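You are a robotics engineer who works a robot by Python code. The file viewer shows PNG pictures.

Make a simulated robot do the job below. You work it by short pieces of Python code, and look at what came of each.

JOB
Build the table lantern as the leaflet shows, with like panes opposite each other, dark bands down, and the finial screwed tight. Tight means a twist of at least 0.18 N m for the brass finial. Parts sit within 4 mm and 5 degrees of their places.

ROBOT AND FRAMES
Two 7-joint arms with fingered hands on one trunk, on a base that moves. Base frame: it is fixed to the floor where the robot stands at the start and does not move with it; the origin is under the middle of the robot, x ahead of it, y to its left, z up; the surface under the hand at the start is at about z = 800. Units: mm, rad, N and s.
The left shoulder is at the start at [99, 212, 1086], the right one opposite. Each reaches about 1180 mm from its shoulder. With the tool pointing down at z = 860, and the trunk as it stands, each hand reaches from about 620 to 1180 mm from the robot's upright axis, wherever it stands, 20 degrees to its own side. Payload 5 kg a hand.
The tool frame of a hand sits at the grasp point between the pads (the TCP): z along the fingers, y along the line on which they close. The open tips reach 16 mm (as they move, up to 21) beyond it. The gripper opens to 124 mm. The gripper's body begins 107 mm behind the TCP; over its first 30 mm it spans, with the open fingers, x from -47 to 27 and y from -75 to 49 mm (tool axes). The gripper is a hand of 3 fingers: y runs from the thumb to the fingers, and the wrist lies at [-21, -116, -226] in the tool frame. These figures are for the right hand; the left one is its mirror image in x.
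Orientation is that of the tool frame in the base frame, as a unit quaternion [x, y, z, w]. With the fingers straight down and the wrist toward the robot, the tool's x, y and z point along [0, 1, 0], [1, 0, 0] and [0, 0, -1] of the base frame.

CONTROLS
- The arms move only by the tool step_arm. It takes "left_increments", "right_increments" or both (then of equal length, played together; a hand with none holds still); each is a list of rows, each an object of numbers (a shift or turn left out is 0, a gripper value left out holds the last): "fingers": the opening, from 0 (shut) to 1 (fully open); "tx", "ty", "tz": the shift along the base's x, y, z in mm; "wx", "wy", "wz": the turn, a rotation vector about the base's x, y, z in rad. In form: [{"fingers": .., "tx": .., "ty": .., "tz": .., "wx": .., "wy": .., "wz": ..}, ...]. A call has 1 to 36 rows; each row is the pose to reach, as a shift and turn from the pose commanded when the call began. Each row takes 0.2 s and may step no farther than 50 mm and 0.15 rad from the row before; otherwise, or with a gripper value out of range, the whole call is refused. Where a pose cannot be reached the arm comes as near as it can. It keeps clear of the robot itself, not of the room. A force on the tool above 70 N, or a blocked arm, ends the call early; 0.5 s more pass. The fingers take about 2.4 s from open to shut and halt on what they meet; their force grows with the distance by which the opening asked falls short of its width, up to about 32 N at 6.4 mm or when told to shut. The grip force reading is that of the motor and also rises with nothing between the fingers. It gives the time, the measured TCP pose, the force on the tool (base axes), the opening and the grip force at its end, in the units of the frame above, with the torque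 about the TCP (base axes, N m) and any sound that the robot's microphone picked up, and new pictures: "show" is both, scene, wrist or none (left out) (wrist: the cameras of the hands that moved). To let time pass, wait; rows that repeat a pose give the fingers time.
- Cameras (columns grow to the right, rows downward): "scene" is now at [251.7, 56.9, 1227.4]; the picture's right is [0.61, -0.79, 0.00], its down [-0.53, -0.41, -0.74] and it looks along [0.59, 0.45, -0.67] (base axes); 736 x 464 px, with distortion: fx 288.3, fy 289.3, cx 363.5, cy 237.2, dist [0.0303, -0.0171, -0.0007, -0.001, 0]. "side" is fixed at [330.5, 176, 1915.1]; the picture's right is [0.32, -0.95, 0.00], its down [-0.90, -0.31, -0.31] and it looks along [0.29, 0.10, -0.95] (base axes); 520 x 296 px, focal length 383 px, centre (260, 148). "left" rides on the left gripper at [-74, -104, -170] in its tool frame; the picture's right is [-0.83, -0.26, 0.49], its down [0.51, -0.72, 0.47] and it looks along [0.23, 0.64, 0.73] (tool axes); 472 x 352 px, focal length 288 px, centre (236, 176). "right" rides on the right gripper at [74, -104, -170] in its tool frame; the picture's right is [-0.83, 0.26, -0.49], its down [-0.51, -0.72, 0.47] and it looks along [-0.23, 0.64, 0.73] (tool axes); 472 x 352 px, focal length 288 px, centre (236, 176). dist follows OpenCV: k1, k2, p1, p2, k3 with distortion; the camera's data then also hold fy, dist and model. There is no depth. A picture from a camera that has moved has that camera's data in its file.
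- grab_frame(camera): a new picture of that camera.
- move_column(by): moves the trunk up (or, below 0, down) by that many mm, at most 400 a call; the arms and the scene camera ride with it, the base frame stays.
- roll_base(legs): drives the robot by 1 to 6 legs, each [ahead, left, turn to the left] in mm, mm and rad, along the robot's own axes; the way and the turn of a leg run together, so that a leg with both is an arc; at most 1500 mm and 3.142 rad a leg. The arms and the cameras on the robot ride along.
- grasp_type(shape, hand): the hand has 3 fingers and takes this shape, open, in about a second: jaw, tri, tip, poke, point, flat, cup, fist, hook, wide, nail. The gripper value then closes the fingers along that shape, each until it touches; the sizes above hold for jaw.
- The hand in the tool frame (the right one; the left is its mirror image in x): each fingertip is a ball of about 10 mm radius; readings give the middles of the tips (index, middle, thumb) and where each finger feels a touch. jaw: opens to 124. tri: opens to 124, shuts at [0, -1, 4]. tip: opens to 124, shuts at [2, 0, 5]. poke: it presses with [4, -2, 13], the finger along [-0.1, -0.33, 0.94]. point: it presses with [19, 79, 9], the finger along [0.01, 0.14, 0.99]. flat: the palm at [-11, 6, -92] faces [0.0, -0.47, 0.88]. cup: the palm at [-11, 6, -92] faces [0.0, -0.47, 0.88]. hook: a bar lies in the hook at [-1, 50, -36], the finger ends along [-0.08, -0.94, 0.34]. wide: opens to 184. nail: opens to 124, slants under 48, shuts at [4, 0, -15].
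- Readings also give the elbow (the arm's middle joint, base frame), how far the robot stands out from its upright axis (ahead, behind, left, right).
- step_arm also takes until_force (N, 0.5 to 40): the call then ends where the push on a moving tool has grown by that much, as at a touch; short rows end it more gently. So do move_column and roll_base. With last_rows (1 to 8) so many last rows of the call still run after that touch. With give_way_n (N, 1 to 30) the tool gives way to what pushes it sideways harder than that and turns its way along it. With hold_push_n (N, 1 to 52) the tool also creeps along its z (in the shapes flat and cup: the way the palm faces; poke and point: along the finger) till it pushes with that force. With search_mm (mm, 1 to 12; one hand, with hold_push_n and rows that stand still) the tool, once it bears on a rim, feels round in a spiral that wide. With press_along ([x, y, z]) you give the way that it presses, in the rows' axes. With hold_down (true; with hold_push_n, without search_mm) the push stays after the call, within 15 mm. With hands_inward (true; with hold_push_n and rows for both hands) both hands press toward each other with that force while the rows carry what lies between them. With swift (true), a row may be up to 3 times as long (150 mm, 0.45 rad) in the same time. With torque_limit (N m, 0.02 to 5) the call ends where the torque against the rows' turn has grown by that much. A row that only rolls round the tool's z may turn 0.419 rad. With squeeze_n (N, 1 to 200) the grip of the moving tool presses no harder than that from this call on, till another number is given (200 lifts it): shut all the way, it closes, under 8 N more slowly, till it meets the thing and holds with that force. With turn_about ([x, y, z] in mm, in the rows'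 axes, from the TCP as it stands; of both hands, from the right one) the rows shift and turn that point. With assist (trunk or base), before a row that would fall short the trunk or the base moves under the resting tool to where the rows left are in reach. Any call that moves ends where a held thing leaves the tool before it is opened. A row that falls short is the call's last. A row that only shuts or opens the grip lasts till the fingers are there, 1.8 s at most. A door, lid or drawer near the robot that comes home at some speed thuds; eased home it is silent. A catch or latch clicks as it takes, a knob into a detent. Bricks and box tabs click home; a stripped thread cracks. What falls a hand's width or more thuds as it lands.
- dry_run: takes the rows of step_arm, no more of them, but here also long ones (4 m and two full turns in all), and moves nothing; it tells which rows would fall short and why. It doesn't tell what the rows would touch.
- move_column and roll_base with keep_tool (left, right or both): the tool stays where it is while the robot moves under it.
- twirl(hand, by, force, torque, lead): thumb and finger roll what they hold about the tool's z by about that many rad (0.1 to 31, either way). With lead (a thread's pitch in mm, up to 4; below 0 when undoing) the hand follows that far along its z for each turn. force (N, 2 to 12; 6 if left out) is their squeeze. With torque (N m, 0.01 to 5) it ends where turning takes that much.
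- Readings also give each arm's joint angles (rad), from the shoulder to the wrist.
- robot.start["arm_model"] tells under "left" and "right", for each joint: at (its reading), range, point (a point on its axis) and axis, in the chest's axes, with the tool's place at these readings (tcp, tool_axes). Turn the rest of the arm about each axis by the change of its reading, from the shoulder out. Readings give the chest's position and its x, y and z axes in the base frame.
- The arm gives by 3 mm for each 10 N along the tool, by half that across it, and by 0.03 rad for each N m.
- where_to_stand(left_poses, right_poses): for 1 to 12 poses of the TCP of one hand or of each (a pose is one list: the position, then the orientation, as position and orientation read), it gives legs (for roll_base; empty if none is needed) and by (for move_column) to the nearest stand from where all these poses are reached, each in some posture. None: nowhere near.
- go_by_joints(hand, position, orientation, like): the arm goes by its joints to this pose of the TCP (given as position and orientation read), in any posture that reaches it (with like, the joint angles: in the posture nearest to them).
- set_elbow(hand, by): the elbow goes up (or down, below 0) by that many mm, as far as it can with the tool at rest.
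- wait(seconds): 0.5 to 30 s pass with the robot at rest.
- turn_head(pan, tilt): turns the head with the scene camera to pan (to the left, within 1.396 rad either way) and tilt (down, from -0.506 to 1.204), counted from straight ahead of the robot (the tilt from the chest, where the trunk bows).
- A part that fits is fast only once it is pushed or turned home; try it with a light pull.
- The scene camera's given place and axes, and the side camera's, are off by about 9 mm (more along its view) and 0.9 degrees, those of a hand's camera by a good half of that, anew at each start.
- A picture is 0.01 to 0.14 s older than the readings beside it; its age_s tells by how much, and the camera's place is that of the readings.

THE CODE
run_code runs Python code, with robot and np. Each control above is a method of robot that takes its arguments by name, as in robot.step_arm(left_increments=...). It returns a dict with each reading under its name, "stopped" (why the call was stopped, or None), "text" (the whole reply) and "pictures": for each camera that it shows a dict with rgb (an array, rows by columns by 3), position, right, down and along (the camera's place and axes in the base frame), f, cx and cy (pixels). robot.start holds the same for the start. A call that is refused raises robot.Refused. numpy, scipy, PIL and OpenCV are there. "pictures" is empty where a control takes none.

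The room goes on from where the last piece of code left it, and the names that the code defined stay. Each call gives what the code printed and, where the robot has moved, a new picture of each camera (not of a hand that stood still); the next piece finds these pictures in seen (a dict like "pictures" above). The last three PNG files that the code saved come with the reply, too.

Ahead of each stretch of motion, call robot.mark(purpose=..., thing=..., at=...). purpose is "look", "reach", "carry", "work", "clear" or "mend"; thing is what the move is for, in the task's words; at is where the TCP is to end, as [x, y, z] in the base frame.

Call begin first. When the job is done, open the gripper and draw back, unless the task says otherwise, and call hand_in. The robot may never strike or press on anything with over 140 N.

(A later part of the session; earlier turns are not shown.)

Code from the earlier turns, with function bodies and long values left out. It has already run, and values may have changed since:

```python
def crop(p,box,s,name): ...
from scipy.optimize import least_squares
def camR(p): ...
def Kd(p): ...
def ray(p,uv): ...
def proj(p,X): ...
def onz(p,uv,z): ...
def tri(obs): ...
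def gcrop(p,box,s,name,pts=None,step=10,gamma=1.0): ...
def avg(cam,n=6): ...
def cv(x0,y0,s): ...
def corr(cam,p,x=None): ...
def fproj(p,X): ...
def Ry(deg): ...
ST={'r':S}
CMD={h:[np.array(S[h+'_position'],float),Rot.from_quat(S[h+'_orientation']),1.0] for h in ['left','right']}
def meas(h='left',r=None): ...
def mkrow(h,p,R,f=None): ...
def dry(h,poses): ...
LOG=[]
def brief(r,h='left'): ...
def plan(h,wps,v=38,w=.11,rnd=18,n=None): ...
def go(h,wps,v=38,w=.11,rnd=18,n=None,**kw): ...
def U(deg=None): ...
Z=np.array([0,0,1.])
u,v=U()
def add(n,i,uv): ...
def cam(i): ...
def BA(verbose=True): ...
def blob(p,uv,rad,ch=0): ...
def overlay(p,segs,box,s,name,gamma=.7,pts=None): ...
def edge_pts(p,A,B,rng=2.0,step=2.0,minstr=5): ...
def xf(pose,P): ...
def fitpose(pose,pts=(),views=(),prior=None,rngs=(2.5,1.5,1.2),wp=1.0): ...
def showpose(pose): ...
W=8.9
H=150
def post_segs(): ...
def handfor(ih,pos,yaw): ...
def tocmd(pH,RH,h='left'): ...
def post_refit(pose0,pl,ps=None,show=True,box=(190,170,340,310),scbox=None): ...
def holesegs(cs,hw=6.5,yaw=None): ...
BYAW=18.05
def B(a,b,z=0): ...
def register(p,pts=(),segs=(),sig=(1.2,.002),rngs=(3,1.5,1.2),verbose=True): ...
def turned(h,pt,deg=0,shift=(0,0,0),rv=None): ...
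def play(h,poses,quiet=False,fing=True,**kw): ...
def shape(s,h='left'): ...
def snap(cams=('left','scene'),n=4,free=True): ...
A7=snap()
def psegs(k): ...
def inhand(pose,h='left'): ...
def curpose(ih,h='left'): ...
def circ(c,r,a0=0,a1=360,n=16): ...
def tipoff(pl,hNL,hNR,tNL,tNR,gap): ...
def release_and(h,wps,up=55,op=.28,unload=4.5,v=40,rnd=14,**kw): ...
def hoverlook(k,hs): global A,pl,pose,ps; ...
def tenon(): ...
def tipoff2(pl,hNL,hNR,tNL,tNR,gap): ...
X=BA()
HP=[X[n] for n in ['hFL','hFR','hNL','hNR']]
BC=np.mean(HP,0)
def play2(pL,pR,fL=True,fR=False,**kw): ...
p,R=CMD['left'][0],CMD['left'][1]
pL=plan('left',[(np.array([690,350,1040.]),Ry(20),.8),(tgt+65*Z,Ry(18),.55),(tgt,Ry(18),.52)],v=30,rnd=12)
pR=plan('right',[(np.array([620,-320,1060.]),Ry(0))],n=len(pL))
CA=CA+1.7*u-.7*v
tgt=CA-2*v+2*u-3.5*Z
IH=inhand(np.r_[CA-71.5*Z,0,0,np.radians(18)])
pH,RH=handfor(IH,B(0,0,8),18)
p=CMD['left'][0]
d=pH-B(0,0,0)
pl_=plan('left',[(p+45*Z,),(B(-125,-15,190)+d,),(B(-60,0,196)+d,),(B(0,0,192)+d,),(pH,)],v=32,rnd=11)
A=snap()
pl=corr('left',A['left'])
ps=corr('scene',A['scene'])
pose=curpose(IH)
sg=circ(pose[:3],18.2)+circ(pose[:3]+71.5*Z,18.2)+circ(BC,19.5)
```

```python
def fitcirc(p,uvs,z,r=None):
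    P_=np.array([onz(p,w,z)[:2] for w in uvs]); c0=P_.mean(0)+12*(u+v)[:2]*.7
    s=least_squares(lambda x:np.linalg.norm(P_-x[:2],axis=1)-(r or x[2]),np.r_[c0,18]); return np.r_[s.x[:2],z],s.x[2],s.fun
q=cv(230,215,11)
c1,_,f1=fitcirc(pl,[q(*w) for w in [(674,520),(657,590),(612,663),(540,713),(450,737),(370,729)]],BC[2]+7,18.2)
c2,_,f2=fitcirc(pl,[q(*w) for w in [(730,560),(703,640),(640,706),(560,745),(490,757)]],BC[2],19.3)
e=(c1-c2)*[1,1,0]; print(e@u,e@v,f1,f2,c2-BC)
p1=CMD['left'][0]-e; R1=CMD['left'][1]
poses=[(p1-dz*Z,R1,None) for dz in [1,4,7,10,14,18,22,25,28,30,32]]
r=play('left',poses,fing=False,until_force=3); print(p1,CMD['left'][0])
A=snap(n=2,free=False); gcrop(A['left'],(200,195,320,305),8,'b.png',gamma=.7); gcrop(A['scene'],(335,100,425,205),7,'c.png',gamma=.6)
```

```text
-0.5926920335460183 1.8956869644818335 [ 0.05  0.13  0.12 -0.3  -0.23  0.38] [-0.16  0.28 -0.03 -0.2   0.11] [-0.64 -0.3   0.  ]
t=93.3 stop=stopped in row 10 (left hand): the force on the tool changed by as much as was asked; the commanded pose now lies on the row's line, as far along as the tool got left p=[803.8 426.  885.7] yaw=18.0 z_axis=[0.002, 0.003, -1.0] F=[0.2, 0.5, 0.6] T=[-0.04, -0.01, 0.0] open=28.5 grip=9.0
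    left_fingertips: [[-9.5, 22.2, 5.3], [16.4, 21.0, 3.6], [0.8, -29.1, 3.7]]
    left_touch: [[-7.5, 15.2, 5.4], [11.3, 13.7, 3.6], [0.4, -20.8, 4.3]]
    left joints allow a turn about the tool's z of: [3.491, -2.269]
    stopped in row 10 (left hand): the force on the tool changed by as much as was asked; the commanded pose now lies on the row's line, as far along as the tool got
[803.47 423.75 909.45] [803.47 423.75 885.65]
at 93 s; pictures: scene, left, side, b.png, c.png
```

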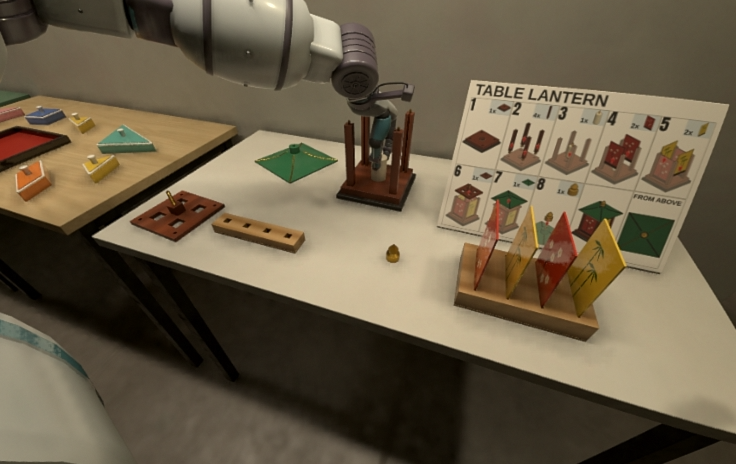

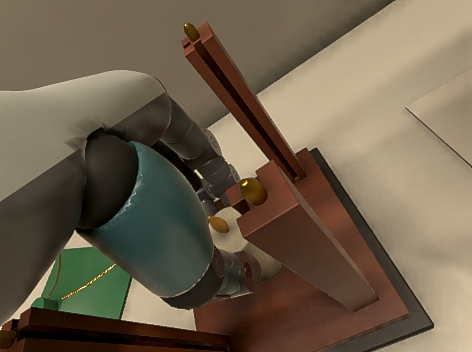

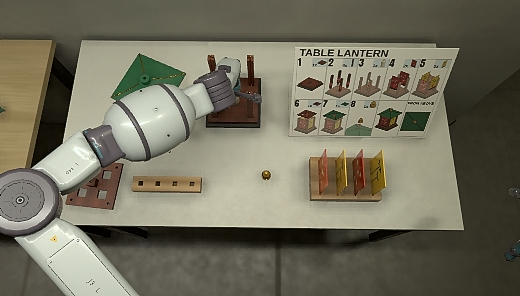

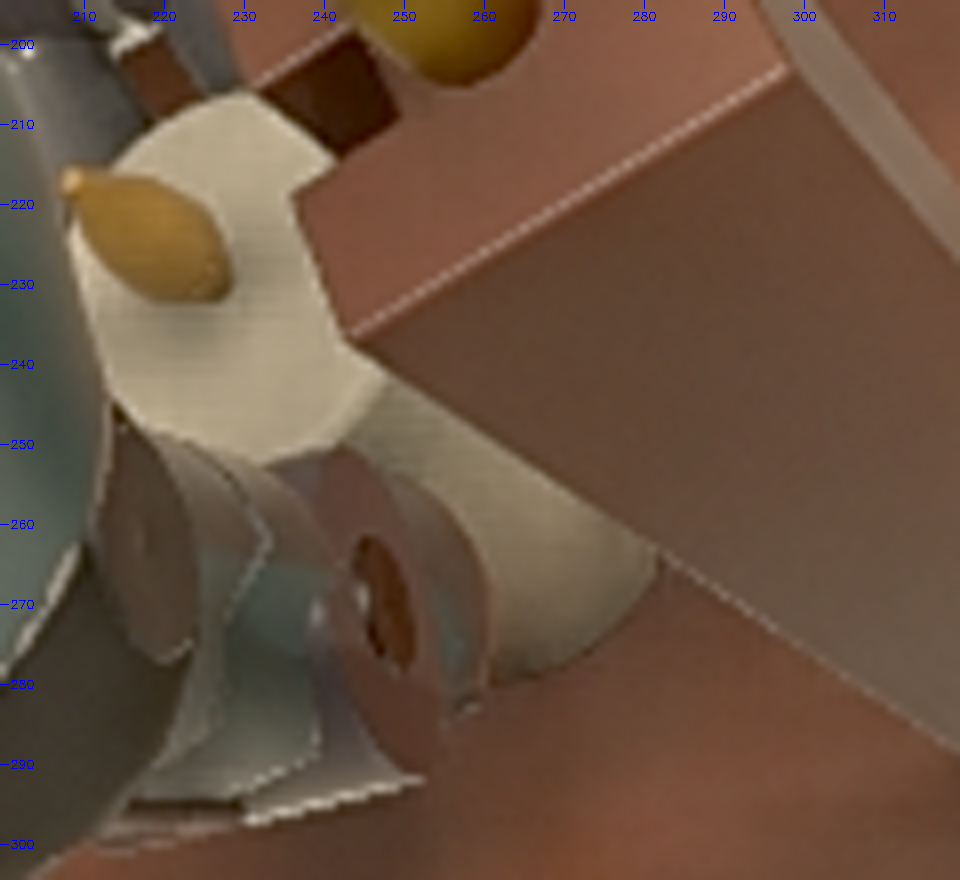

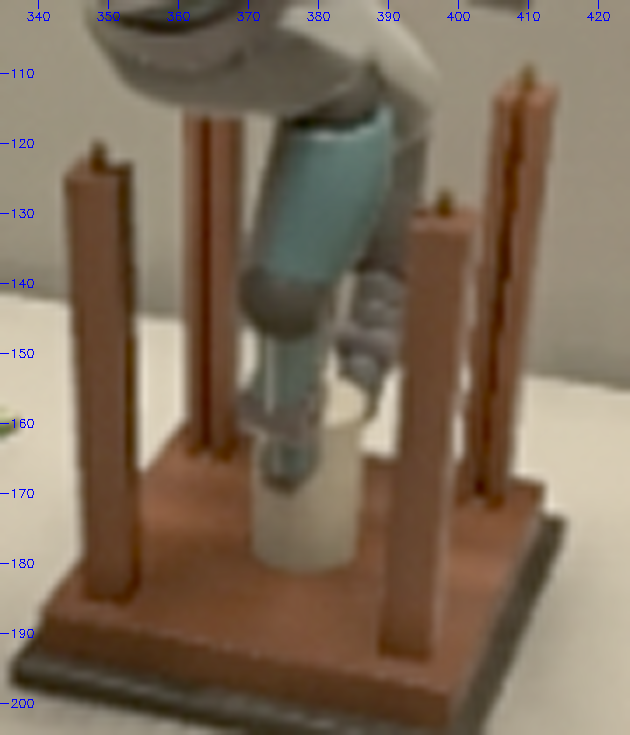

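```python
p_=cam('l1'); p7=register(corr('left',A7['left']),[],circ(BC,19.3,n=12))
for dz,nm in [(16,'a.png'),(20,'b.png')]:
    overlay(p_,circ(BC,19.3)+circ(BC-dz*Z,19.3),(280,85,330,125),16,nm,gamma=.6)
```

```text
register [0.57 2.79 2.11] [ 0.57 -0.04 -0.34] rms 0.35
at 93 s; pictures: a.png, b.png
```

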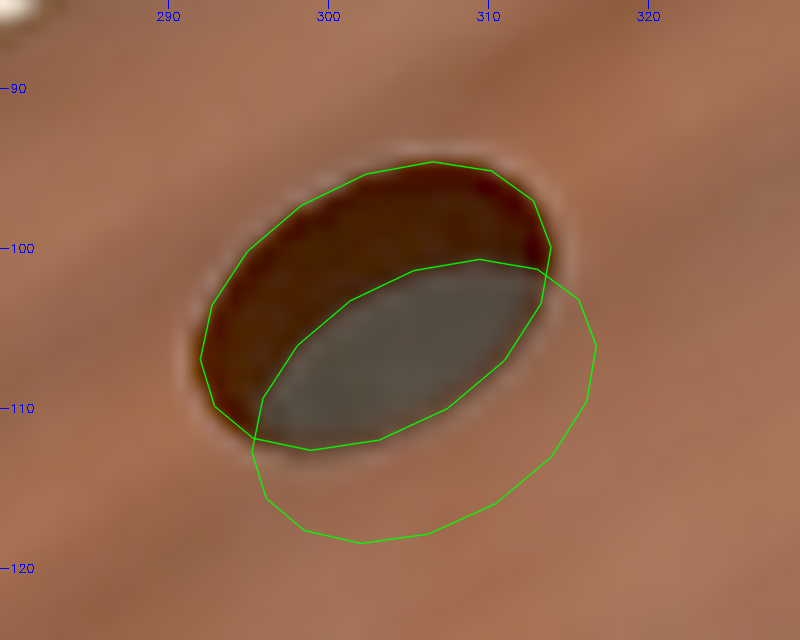

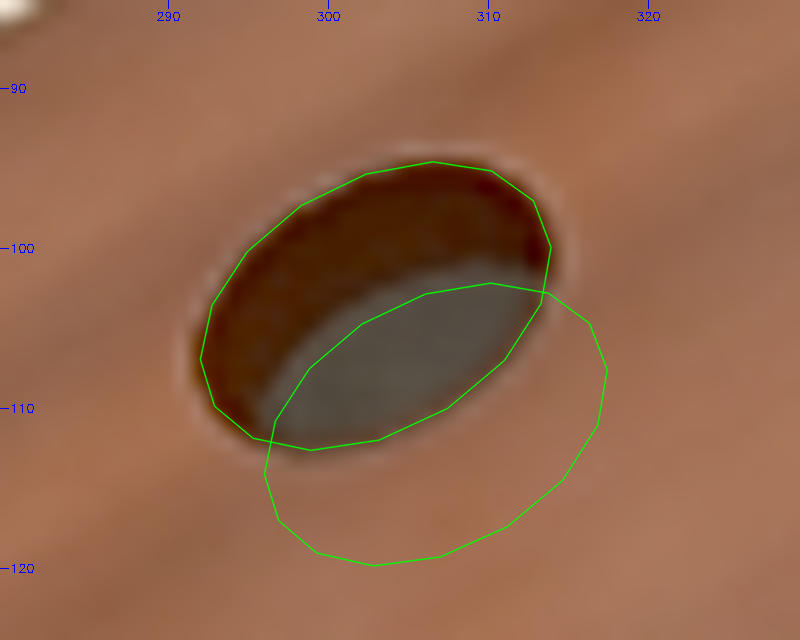

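```python
PAN={k:(X[k+'F']+X[k+'N'])/2 for k in ['r1','y1','r2','y2']}; print(PAN)
robot.mark(purpose='clear',thing='candle',at=[803,424,1030])
p,R=CMD['left'][0],CMD['left'][1]
play('left',[(p,R,.42)],quiet=True)
tgt=PAN['r1']-2*u+32*Z
robot.mark(purpose='reach',thing='first red pane',at=(tgt-46*Z).tolist())
pl_=plan('left',[(p+150*Z,R,.42),(np.array([720,300,1045.]),Ry(-25),.3),(tgt+35*Z+10*v,Ry(-72),.2),(tgt,Ry(-72),.2)],v=38,w=.125,rnd=10)
r=play('left',pl_)
A=snap(); pl=corr('left',A['left'])
overlay(pl,[(X[k+'F'],X[k+'N']) for k in PAN],(130,60,430,352),4,'a.png',gamma=.7)
gcrop(A['scene'],(335,100,425,205),7,'c.png',gamma=.6)
```

```text
{'r1': array([644.02, 102.17, 952.78]), 'y1': array([659.61,  54.76, 952.61]), 'r2': array([674.25,  10.71, 952.43]), 'y2': array([690.59, -40.22, 952.83])}
t=99.2 stop=None left p=[641.9 101.6 984.7] yaw=-72.2 z_axis=[0.003, -0.006, -1.0] F=[-1.3, -0.3, 0.1] T=[-0.01, 0.01, 0.0] open=25.3 grip=0.1
    left_fingertips: [[-8.8, 22.6, 4.8], [15.4, 22.0, 4.6], [0.0, -23.3, 3.1]]
    left joints allow a turn about the tool's z of: [1.92, -2.269]
at 99 s; pictures: scene, left, side, a.png, c.png
```

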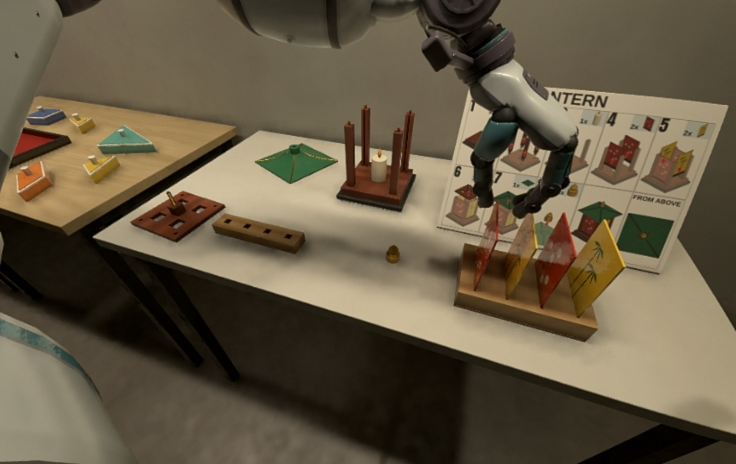

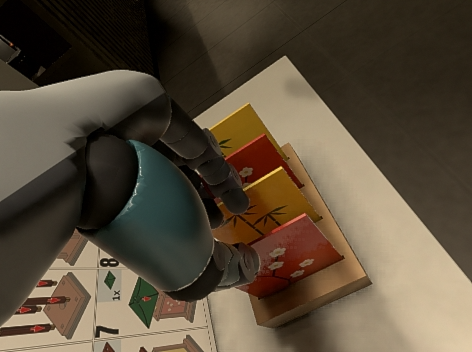

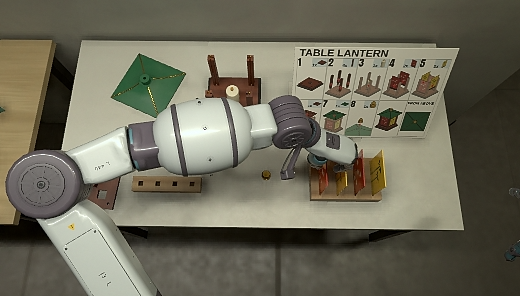

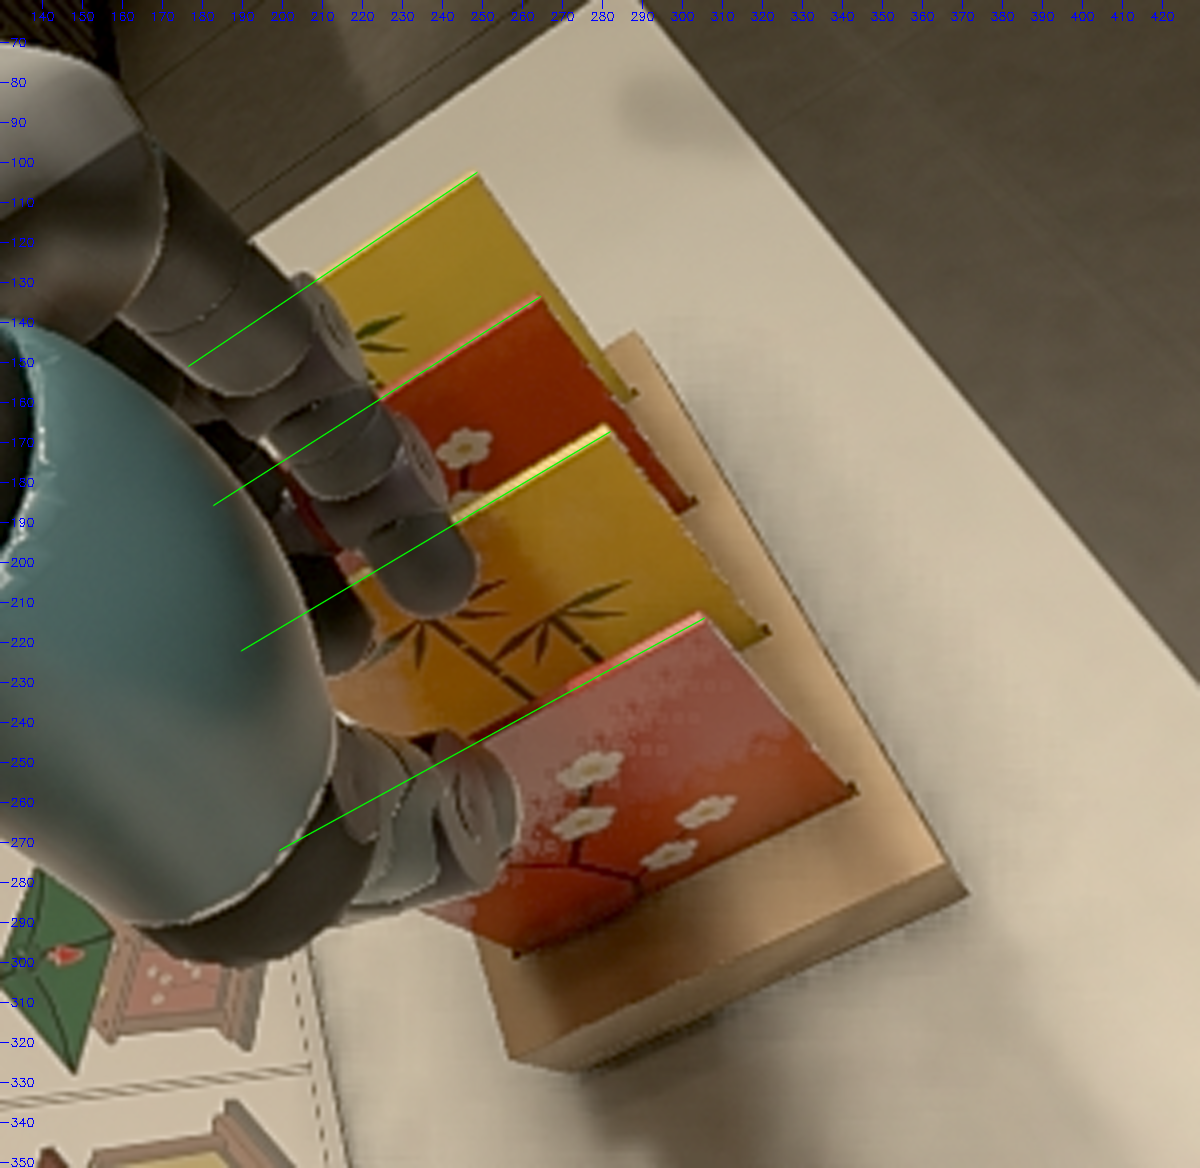

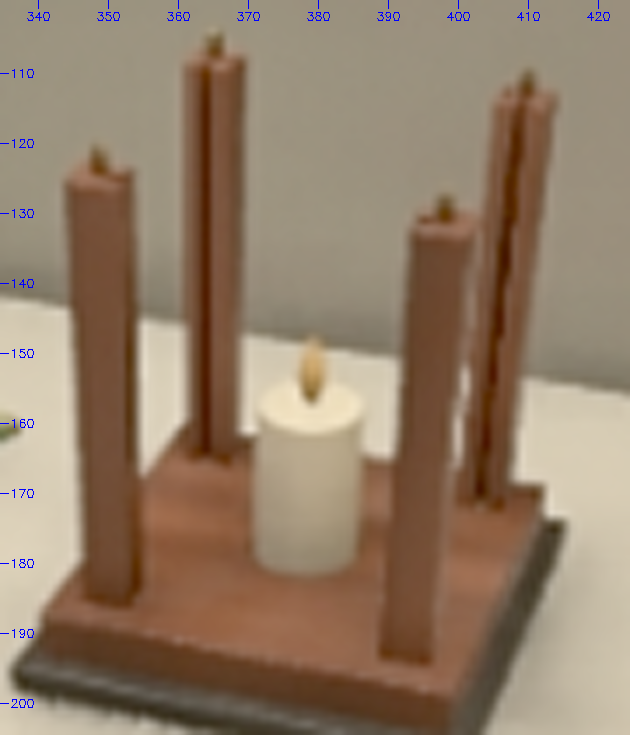

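```python
tgt=PAN['r1']-2*u-.5*v-14*Z
r=go('left',[(tgt,Ry(-72),.16)],v=20,quiet=True)
r=play('left',[(tgt,Ry(-72),0.0)],squeeze_n=14)
robot.mark(purpose='carry',thing='first red pane',at=B(0,55,136).tolist())
r=go('left',[(tgt+62*Z,)],v=18)
A=snap(); pl=corr('left',A['left']); ps=corr('scene',A['scene'])
gcrop(A['left'],(170,160,380,330),6,'a.png',gamma=.7); gcrop(A['scene'],(450,120,570,300),6,'b.png',gamma=.7)
```

```text
t=101.9 stop=None left p=[641.1 102.  939. ] yaw=-71.9 z_axis=[0.001, -0.004, -1.0] F=[-0.1, 0.2, 0.7] T=[0.0, 0.0, -0.04] open=0.0 grip=13.9
    left_mean force: [0.02, 0.44, 0.51]
    left_fingertips: [[-8.0, 6.9, 5.5], [16.2, 7.0, 5.3], [-0.1, -12.4, 2.2]]
    left_touch: [[-8.8, -1.1, 5.0], [15.8, -1.1, 5.4], [-0.3, -4.3, 2.6]]
    right_mean force: [-0.08, -0.19, 0.08]
    left joints allow a turn about the tool's z of: [1.92, -2.269]
t=103.6 stop=None left p=[641.2 101.8 999.5] yaw=-71.9 z_axis=[0.001, -0.004, -1.0] F=[0.5, -0.2, -1.1] T=[0.05, -0.01, -0.01] open=0.0 grip=13.8
    left_fingertips: [[-9.1, 5.6, 5.4], [15.5, 6.6, 4.3], [-0.3, -9.9, 3.3]]
    left_touch: [[-8.7, -1.5, 5.2], [15.1, 0.0, 5.3], [-0.5, -2.9, 4.6]]
    left joints allow a turn about the tool's z of: [1.745, -2.269]
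at 104 s; pictures: scene, left, side, a.png, b.png
```

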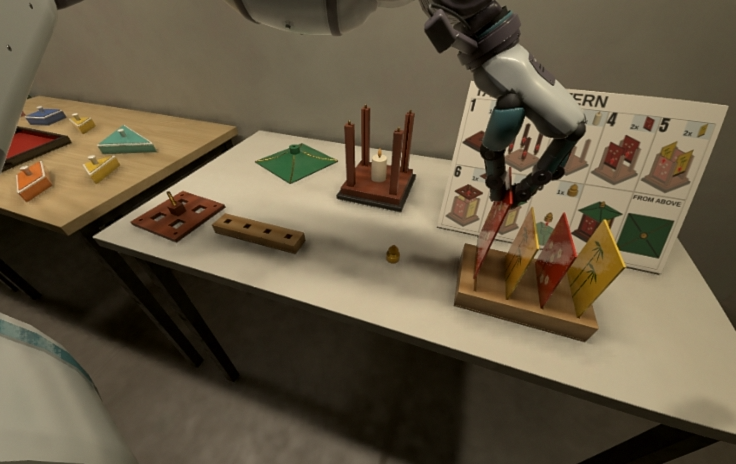

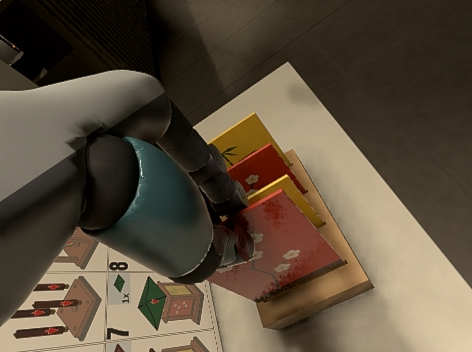

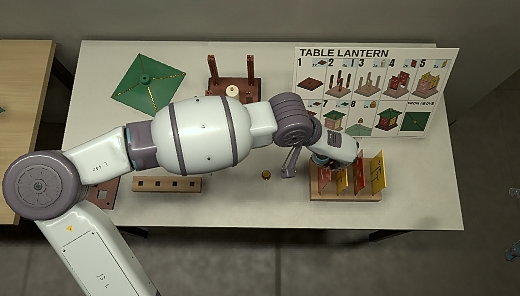

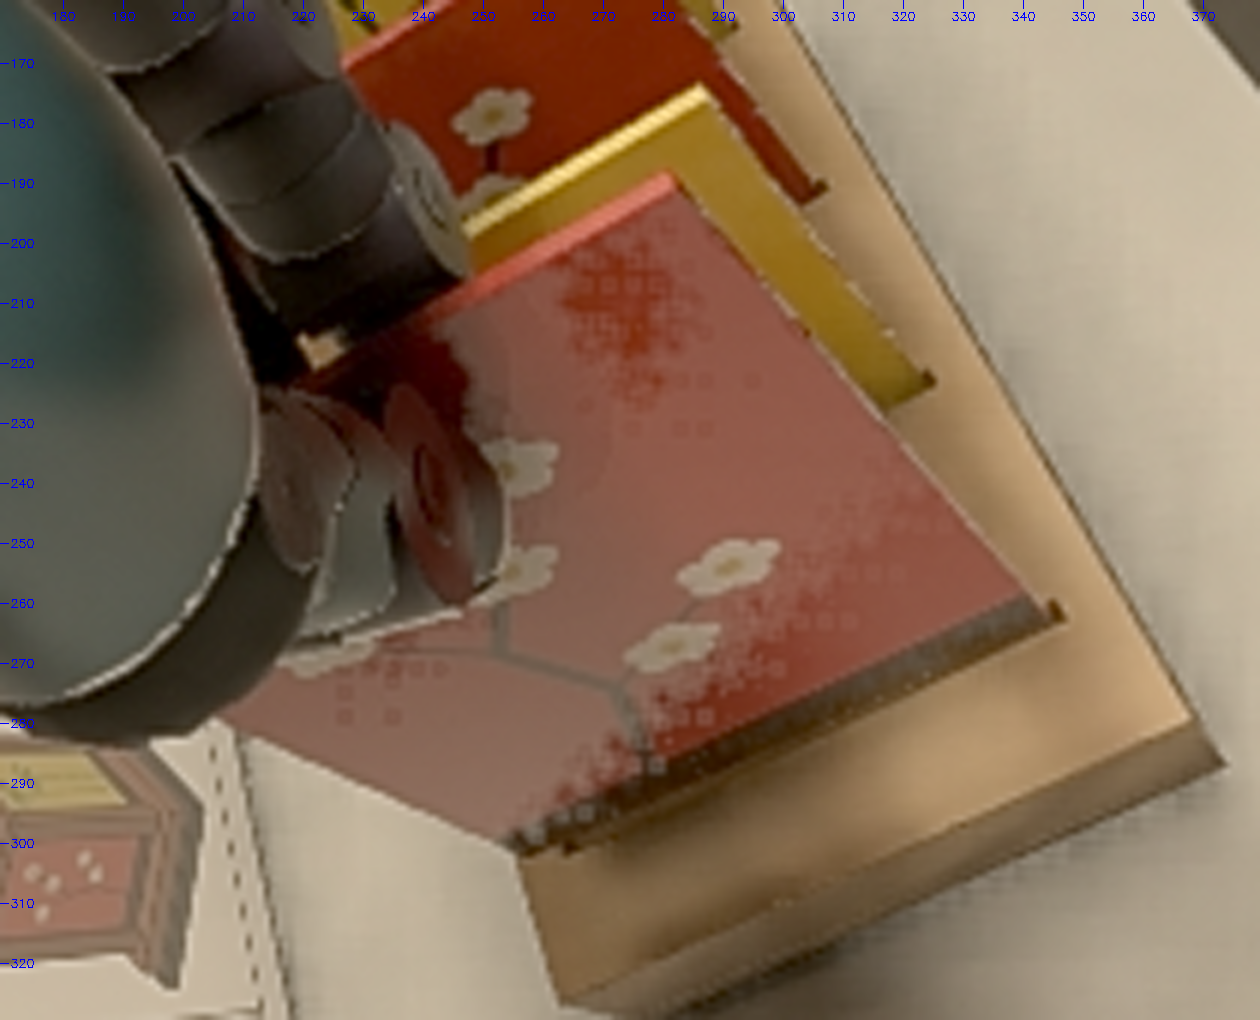

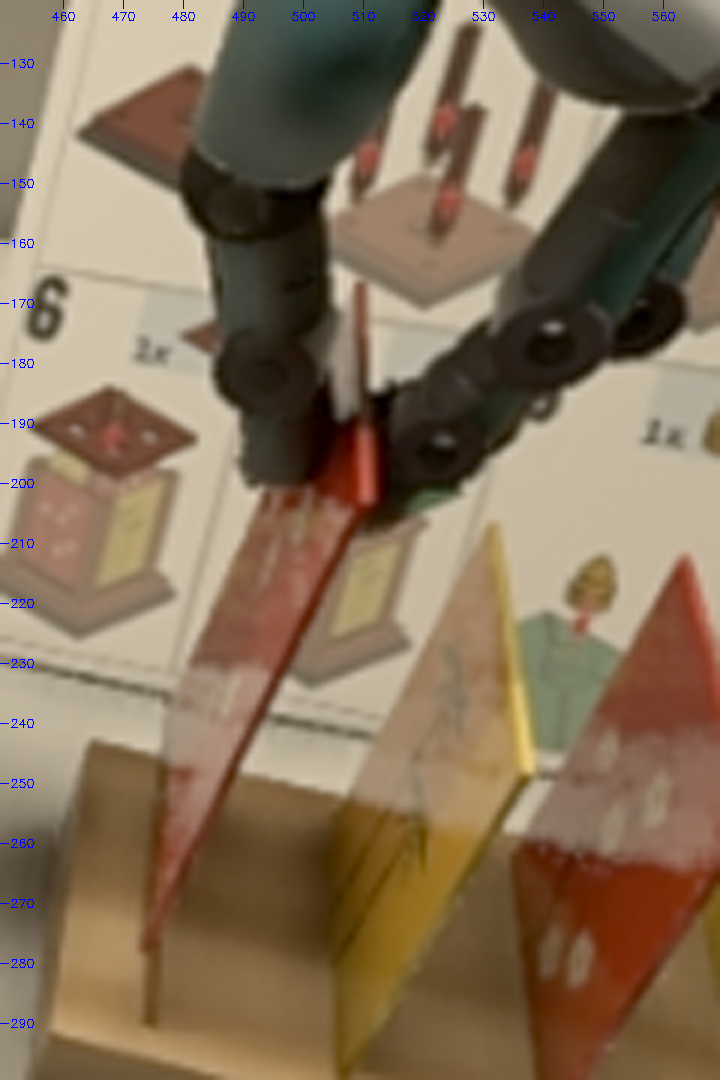

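```python
q=cv(170,160,6); q2=cv(450,120,6)
def pane_pts(PW,PH): return [(pl,(-PW,1.5,PH),q(678,187)),(pl,(-PW,-1.5,PH),q(668,170)),(pl,(-PW,1.5,0),q(1043,617)),(pl,(PW,1.5,0),q(524,858)),(ps,(PW,0,PH),q2(360,283)),(ps,(-PW,0,PH),q2(367,503)),(ps,(-PW,0,0),q2(148,956))]
def res(x): return np.concatenate([proj(p,xf(x[:6],P_))-uv for p,P_,uv in pane_pts(x[6],x[7])])
s=least_squares(res,np.r_[644,106,867,0,0,.314,50,147]); print(s.x[6:],s.fun); showpose(s.x[:6]); print(xf(s.x[:6],(0,0,s.x[7])))
```

```text
[ 49.84 147.55] [ 0.15  0.64  0.21 -0.03  0.07 -0.15  0.29  0.3   0.57 -0.4   0.69 -0.11  0.44 -0.18]
origin [640.52 109.55 866.46] yaw 17.7 axis (deg) [ 1.24 -2.57]
[ 643.72  102.93 1013.82]
at 104 s; pictures: none, as the robot has not moved
```

```python
PW,PH,PT=50.0,147.7,1.5
pose=s.x[:6]; IH=inhand(pose); print(IH[0])
ZT=BC[2]+150
pH,RH=handfor(IH,B(0,55,150+12),BYAW)
p=CMD['left'][0]
pl_=plan('left',[(p+75*Z+10*v,),(pH-130*v-70*u+28*Z,RH),(pH+24*Z,RH),(pH,RH)],v=36,rnd=12)
print(np.array([[(a-BC)@u,(a-BC)@v,a[2]-IH[0][2]] for a,_,_ in pl_]).round().T)
dry('left',[(a,b) for a,b,_ in pl_]+[(pH-160*Z,RH)])
def pane_segs(t=PT):
    s_=[]
    for y in (t,-t):
        k_=[(-PW,y,0),(PW,y,0),(PW,y,PH),(-PW,y,PH)]; s_+=[(k_[i],k_[(i+1)%4]) for i in range(4)]
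    return s_
KP={(1,1):0,(1,-1):-1,(-1,-1):2,(-1,1):1}
def tops(full=False):
    s_=[]
    for (a,b),k in KP.items():
        po=np.r_[B(55*a,55*b),0,0,np.radians(BYAW)]
        s_+=[(xf(po,A_),xf(po,B_)) for A_,B_ in psegs(k) if full or min(A_[2],B_[2])>=H]
    return s_
```

```text
[  0.95  -8.6  134.32]
[[-250. -250. -248. -230. -207. -184. -160. -137. -114.  -91.  -69.  -53.  -37.  -20.   -6.   -2.   -2.]
 [-260. -256. -250. -231. -209. -186. -163. -141. -118.  -95.  -71.  -41.  -11.   19.   46.   53.   53.]
 [ 877.  903.  935.  951.  962.  972.  983.  994. 1004. 1015. 1023. 1023. 1022. 1021. 1017. 1003.  996.]]
every row is in reach
left fingertips at the last pose, as now bent (base frame): [[774.0, 469.0, 965.0], [797.0, 475.0, 965.0], [777.0, 488.0, 966.0]]
at 104 s; pictures: scene, side
```

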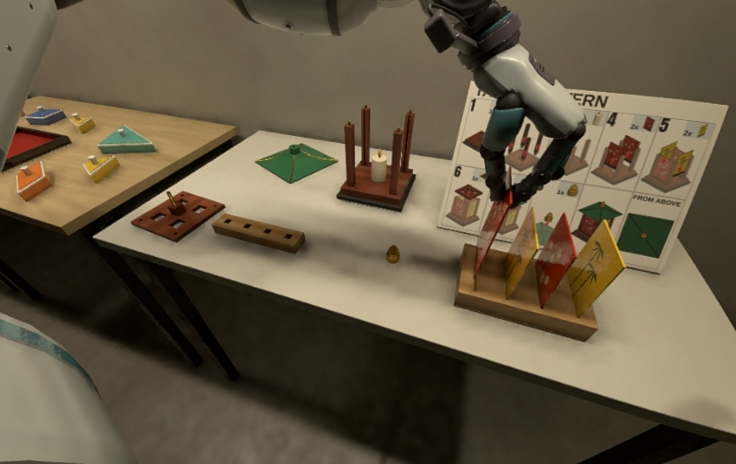

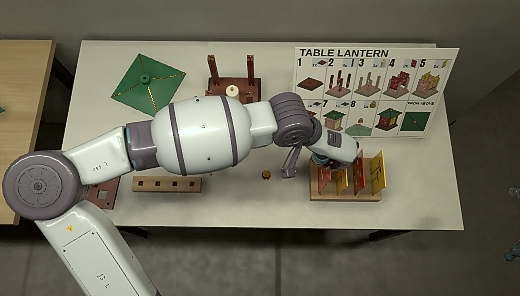

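```python
r=play('left',pl_,fing=False)
def panelook(box=(200,170,390,340),sbox=(325,30,430,150)):
    global A,pl,ps,pose
    A=snap(); pl=corr('left',A['left']); ps=corr('scene',A['scene']); pose=curpose(IH)
    sg=[(xf(pose,a),xf(pose,b)) for a,b in pane_segs()]+tops()
    gcrop(A['left'],box,7,'a.png',gamma=.6); overlay(pl,sg,box,5,'b.png',gamma=.6); overlay(ps,sg,sbox,8,'c.png',gamma=.6)
panelook()
```

```text
t=107.5 stop=None left p=[ 781.1  475.5 1129.4] yaw=-71.6 z_axis=[0.021, -0.045, -0.999] F=[-0.6, 0.7, 0.1] T=[0.0, -0.02, -0.01] open=0.0 grip=13.8
    left_fingertips: [[-9.1, 5.6, 5.4], [15.6, 7.0, 5.6], [-0.3, -9.9, 3.3]]
    left_touch: [[-9.2, -1.2, 5.1], [16.8, 0.5, 4.9], [0.0, -2.6, 4.4]]
    left joints allow a turn about the tool's z of: [0.698, -3.491]
at 107 s; pictures: scene, left, side, a.png, b.png, c.png
```

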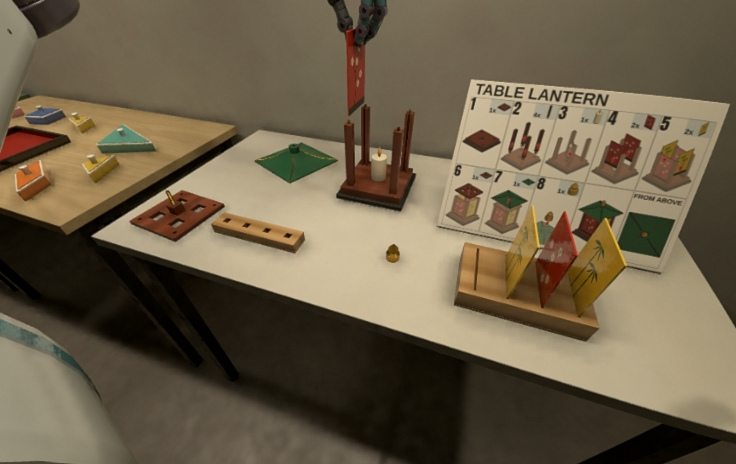

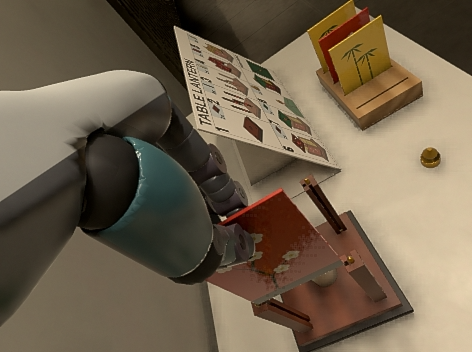

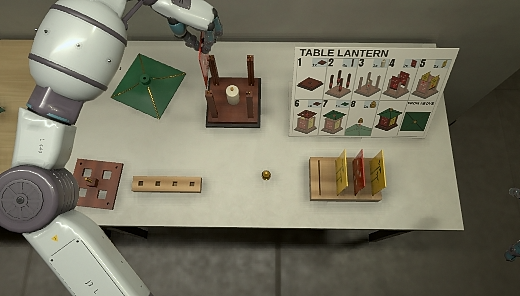

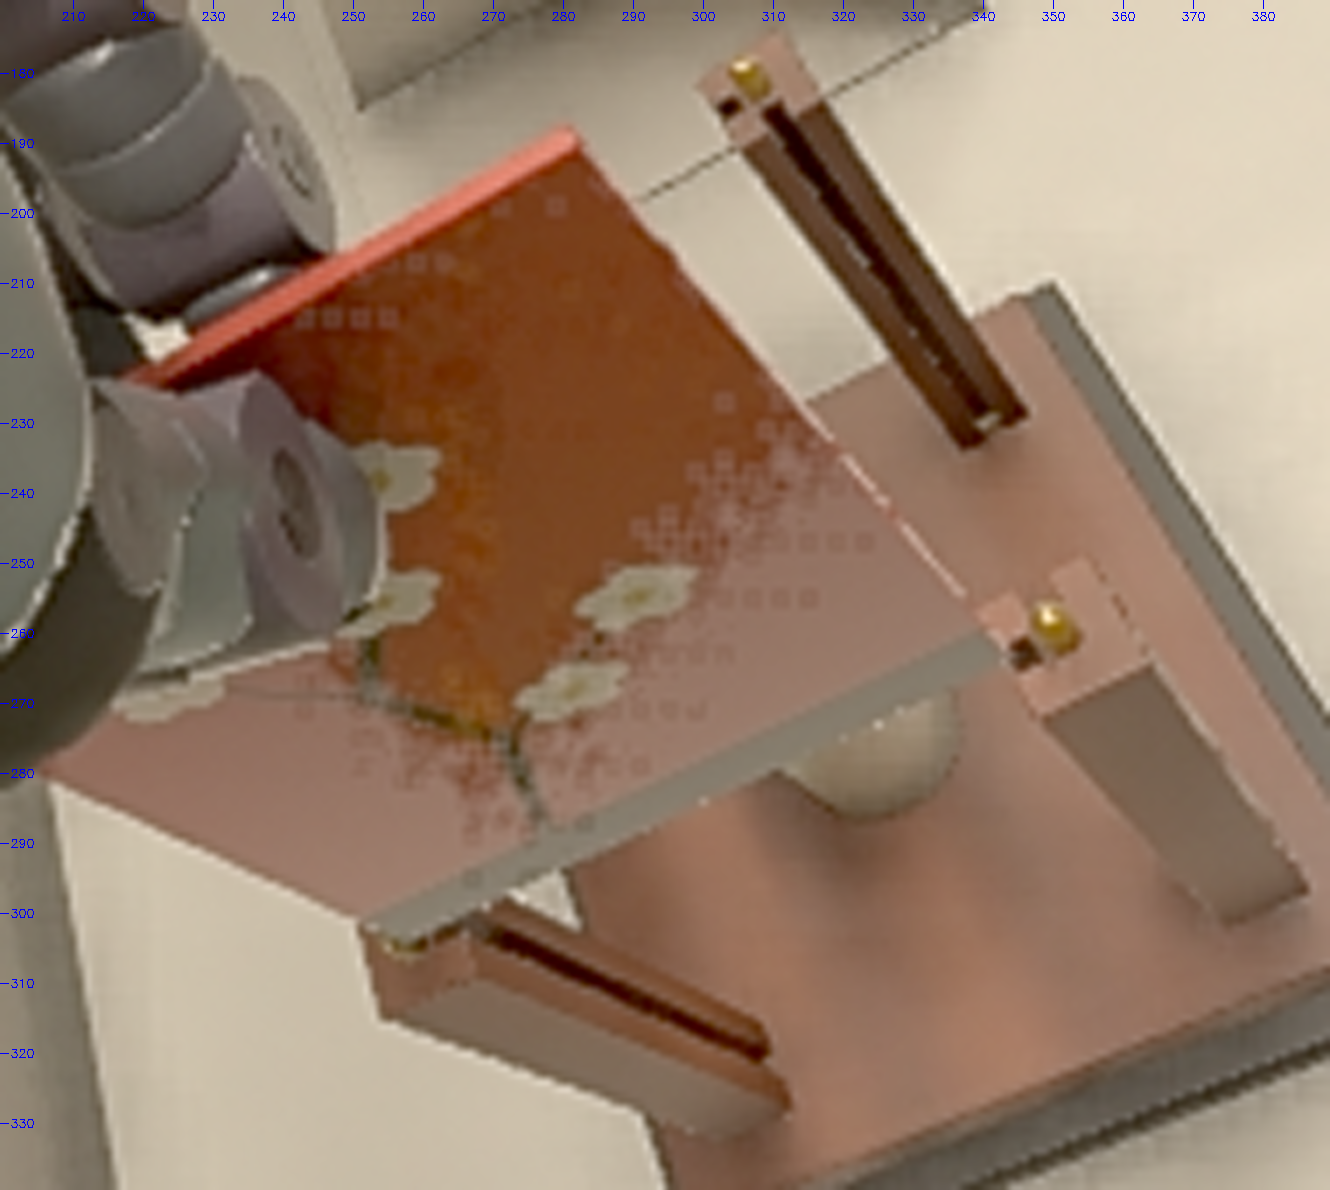

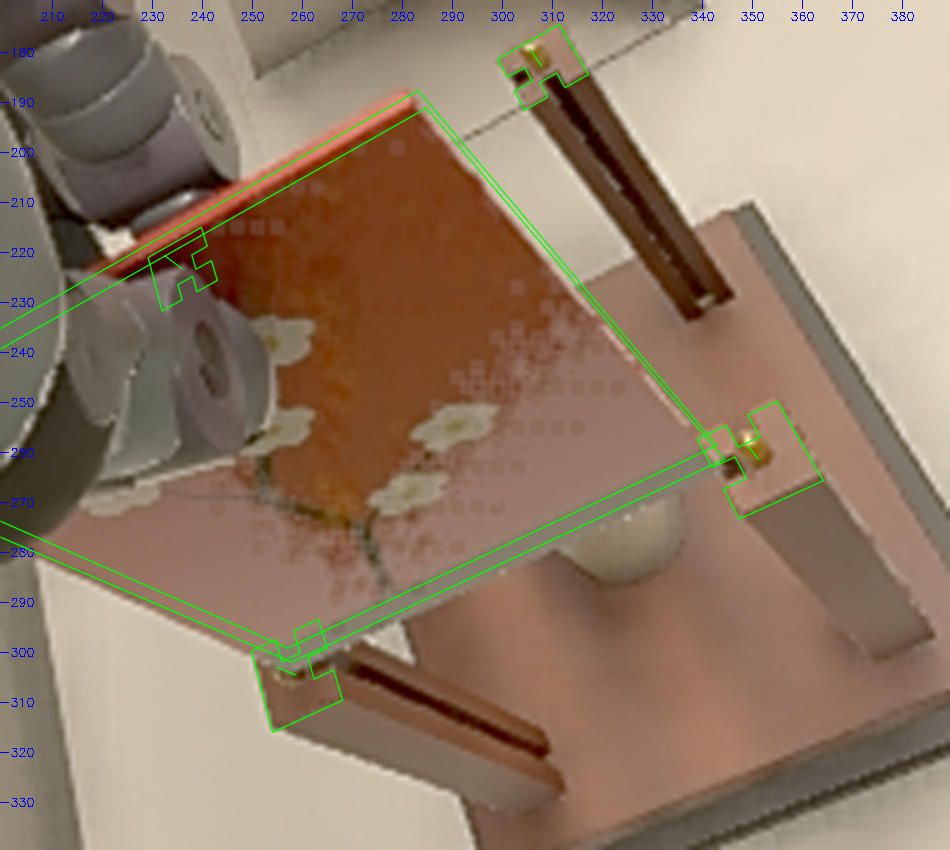

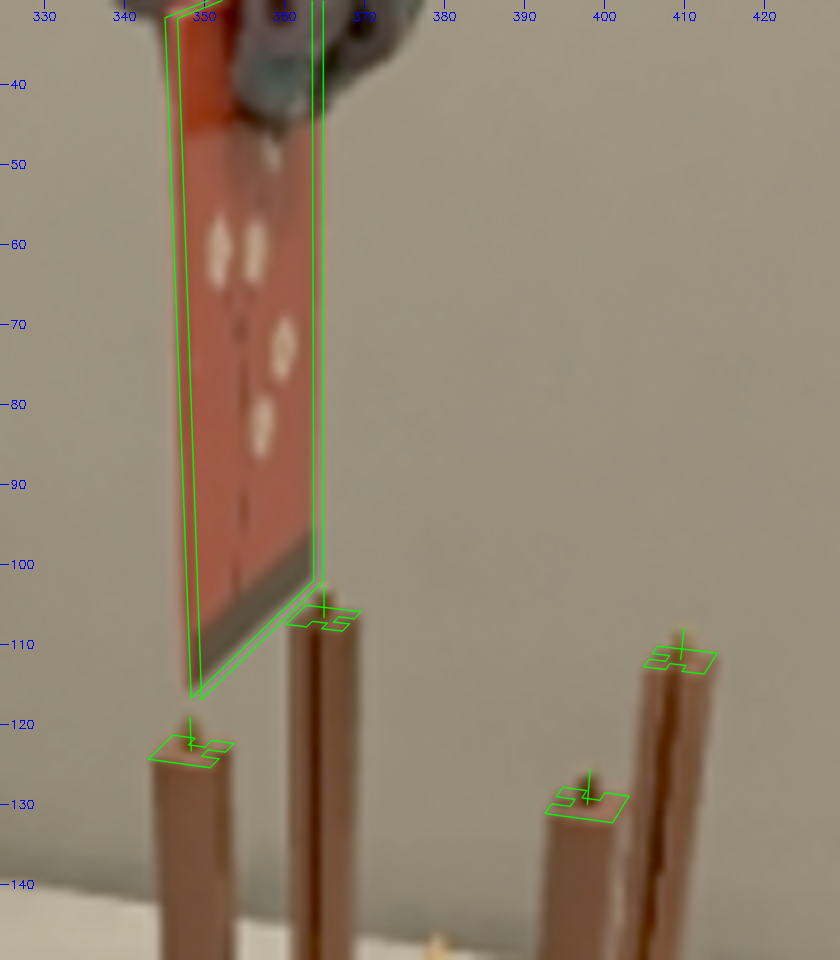

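```python
def pane_fit(pl,p0,ps=None,sedges=None,pts=()):
    segs=[((-PW+3,PT,0),(PW-3,PT,0)),((PW,PT,4),(PW,PT,75)),((-PW,-PT,15),(-PW,-PT,PH-4)),((-PW+2,-PT,PH),(-25,-PT,PH)),((-PW+2,PT,PH),(-20,PT,PH))]
    views=[(pl,segs)]+([(ps,sedges)] if sedges else [])
    return fitpose(p0,pts,views,prior=lambda x:(x[2]-p0[2])*.7,rngs=(1.5,1.2,1.0))
q=cv(200,170,7)
pl=register(pl,[(B(-55-W,55+W,H),q(1154,664)),(B(-55+W,55+W,H),q(1042,717)),(B(55+W,55+W,H),q(380,1018)),(B(-55-W,-55+W,H),q(826,101)),(B(-55+W,-55+W,H),q(737,145)),(B(-55+W,-55-W,H),q(695,83))])
pts=[(pl,(-PW,PT,PH),q(580,146)),(pl,(-PW,-PT,PH),q(567,124)),(pl,(-PW,PT,0),q(1002,664)),(pl,(PW,PT,0),q(392,940))]
p0=curpose(IH)
pose=fitpose(p0,pts,prior=lambda x:(x[2]-p0[2])*1); showpose(pose)
pose=pane_fit(pl,pose,pts=pts); showpose(pose)
def rel(P_): return np.array([(P_-BC)@u,(P_-BC)@v,P_[2]-ZT])
print(rel(xf(pose,(-PW,0,0))),rel(xf(pose,(PW,0,0))),rel(xf(pose,(0,0,PH))))
sg=[(xf(pose,a),xf(pose,b)) for a,b in pane_segs()]+tops()
overlay(pl,sg,(240,240,375,325),10,'b.png',gamma=.6); overlay(ps,sg,(335,80,385,135),14,'c.png',gamma=.6)
```

```text
register [-0.4   1.08 -0.08] [-0.29 -0.08 -0.02] rms 0.43
fit rms 0.11 n 9
origin [785.51 482.17 995.44] yaw 17.6 axis (deg) [-0.13 -1.43]
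fit rms 0.2 n 150
origin [785.26 482.16 993.88] yaw 17.9 axis (deg) [ 0.25 -1.58]
[-46.69  57.34  10.22] [53.31 57.22 10.65] [  2.68  53.2  158.08]
at 107 s; pictures: b.png, c.png
```

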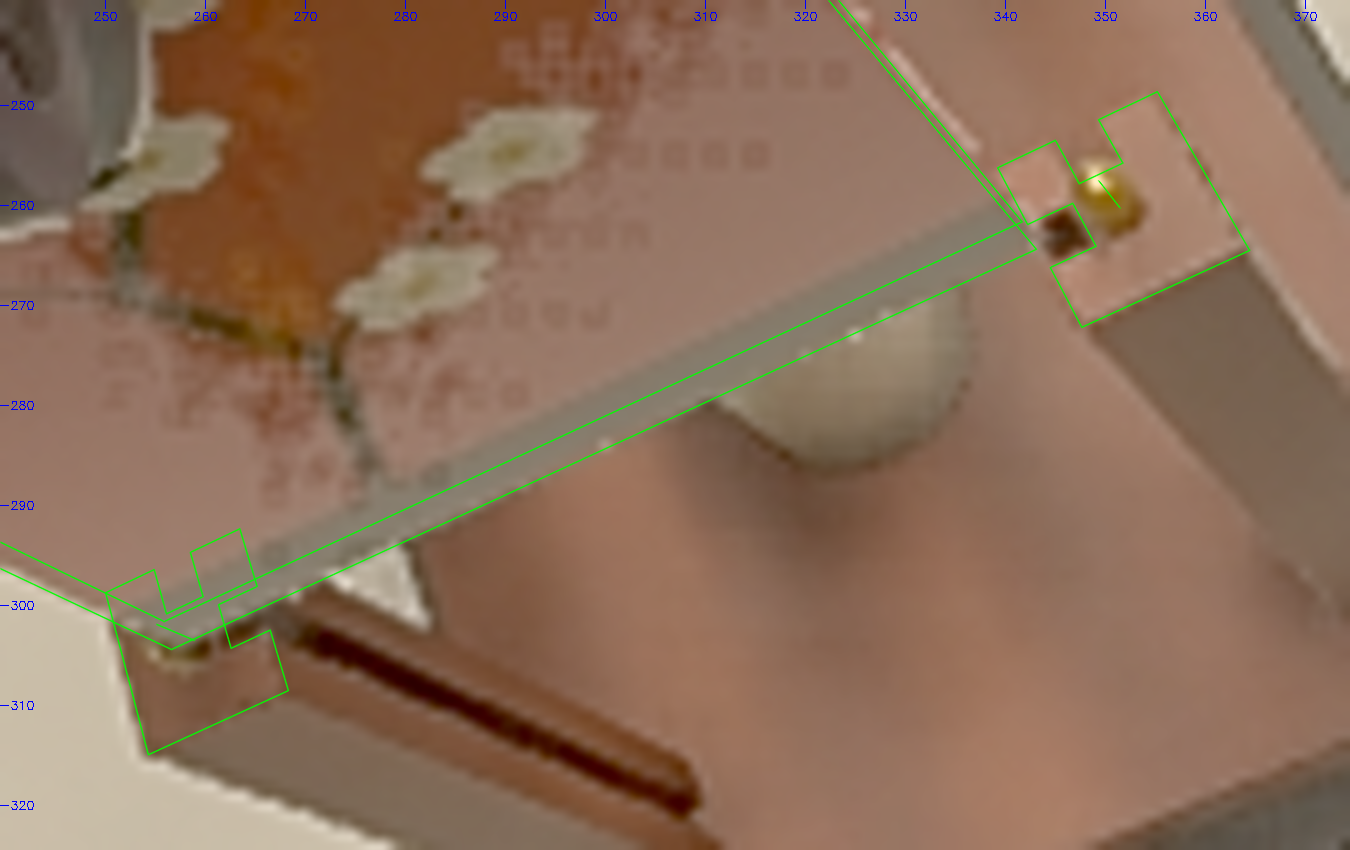

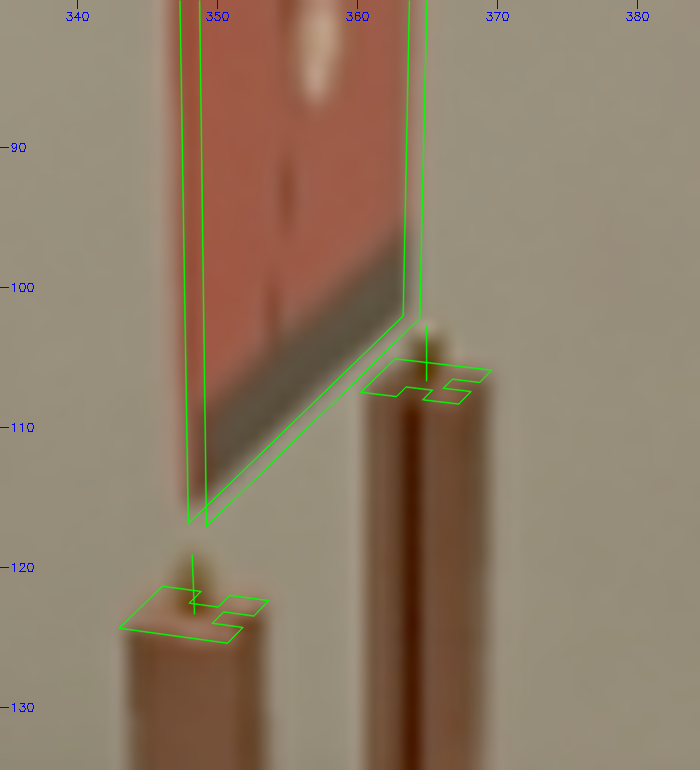

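```python
pose=fitpose(p0,pts,prior=lambda x:(x[2]-p0[2]-1)*3); showpose(pose); IH=inhand(pose)
pH,RH=handfor(IH,B(0,55,150+2.5),BYAW)
r=play('left',[(pH+8.5*Z,RH,None),(pH+4*Z,RH,None),(pH,RH,None)],fing=False)
A=snap(); pl=corr('left',A['left']); ps=corr('scene',A['scene'])
gcrop(A['left'],(325,240,370,280),20,'a.png',gamma=.6,step=5); gcrop(A['left'],(238,282,283,322),20,'b.png',gamma=.6,step=5); gcrop(A['scene'],(335,90,385,140),14,'c.png',gamma=.6,step=5)
```

```text
fit rms 0.13 n 9
origin [785.18 482.42 996.44] yaw 17.5 axis (deg) [-0.16 -1.27]
t=108.5 stop=None left p=[ 779.3  477.1 1119.7] yaw=-71.1 z_axis=[0.025, -0.063, -0.998] F=[-0.5, -0.3, -0.3] T=[-0.02, 0.0, 0.01] open=0.0 grip=13.9
    left_fingertips: [[-9.1, 5.6, 5.4], [15.6, 7.0, 5.6], [-0.3, -9.9, 3.3]]
    left_touch: [[-9.5, -0.1, 4.6], [16.4, 0.0, 3.6], [-0.1, -3.5, 3.6]]
    left joints allow a turn about the tool's z of: [0.873, -3.665]
at 108 s; pictures: scene, left, side, a.png, b.png, c.png
```

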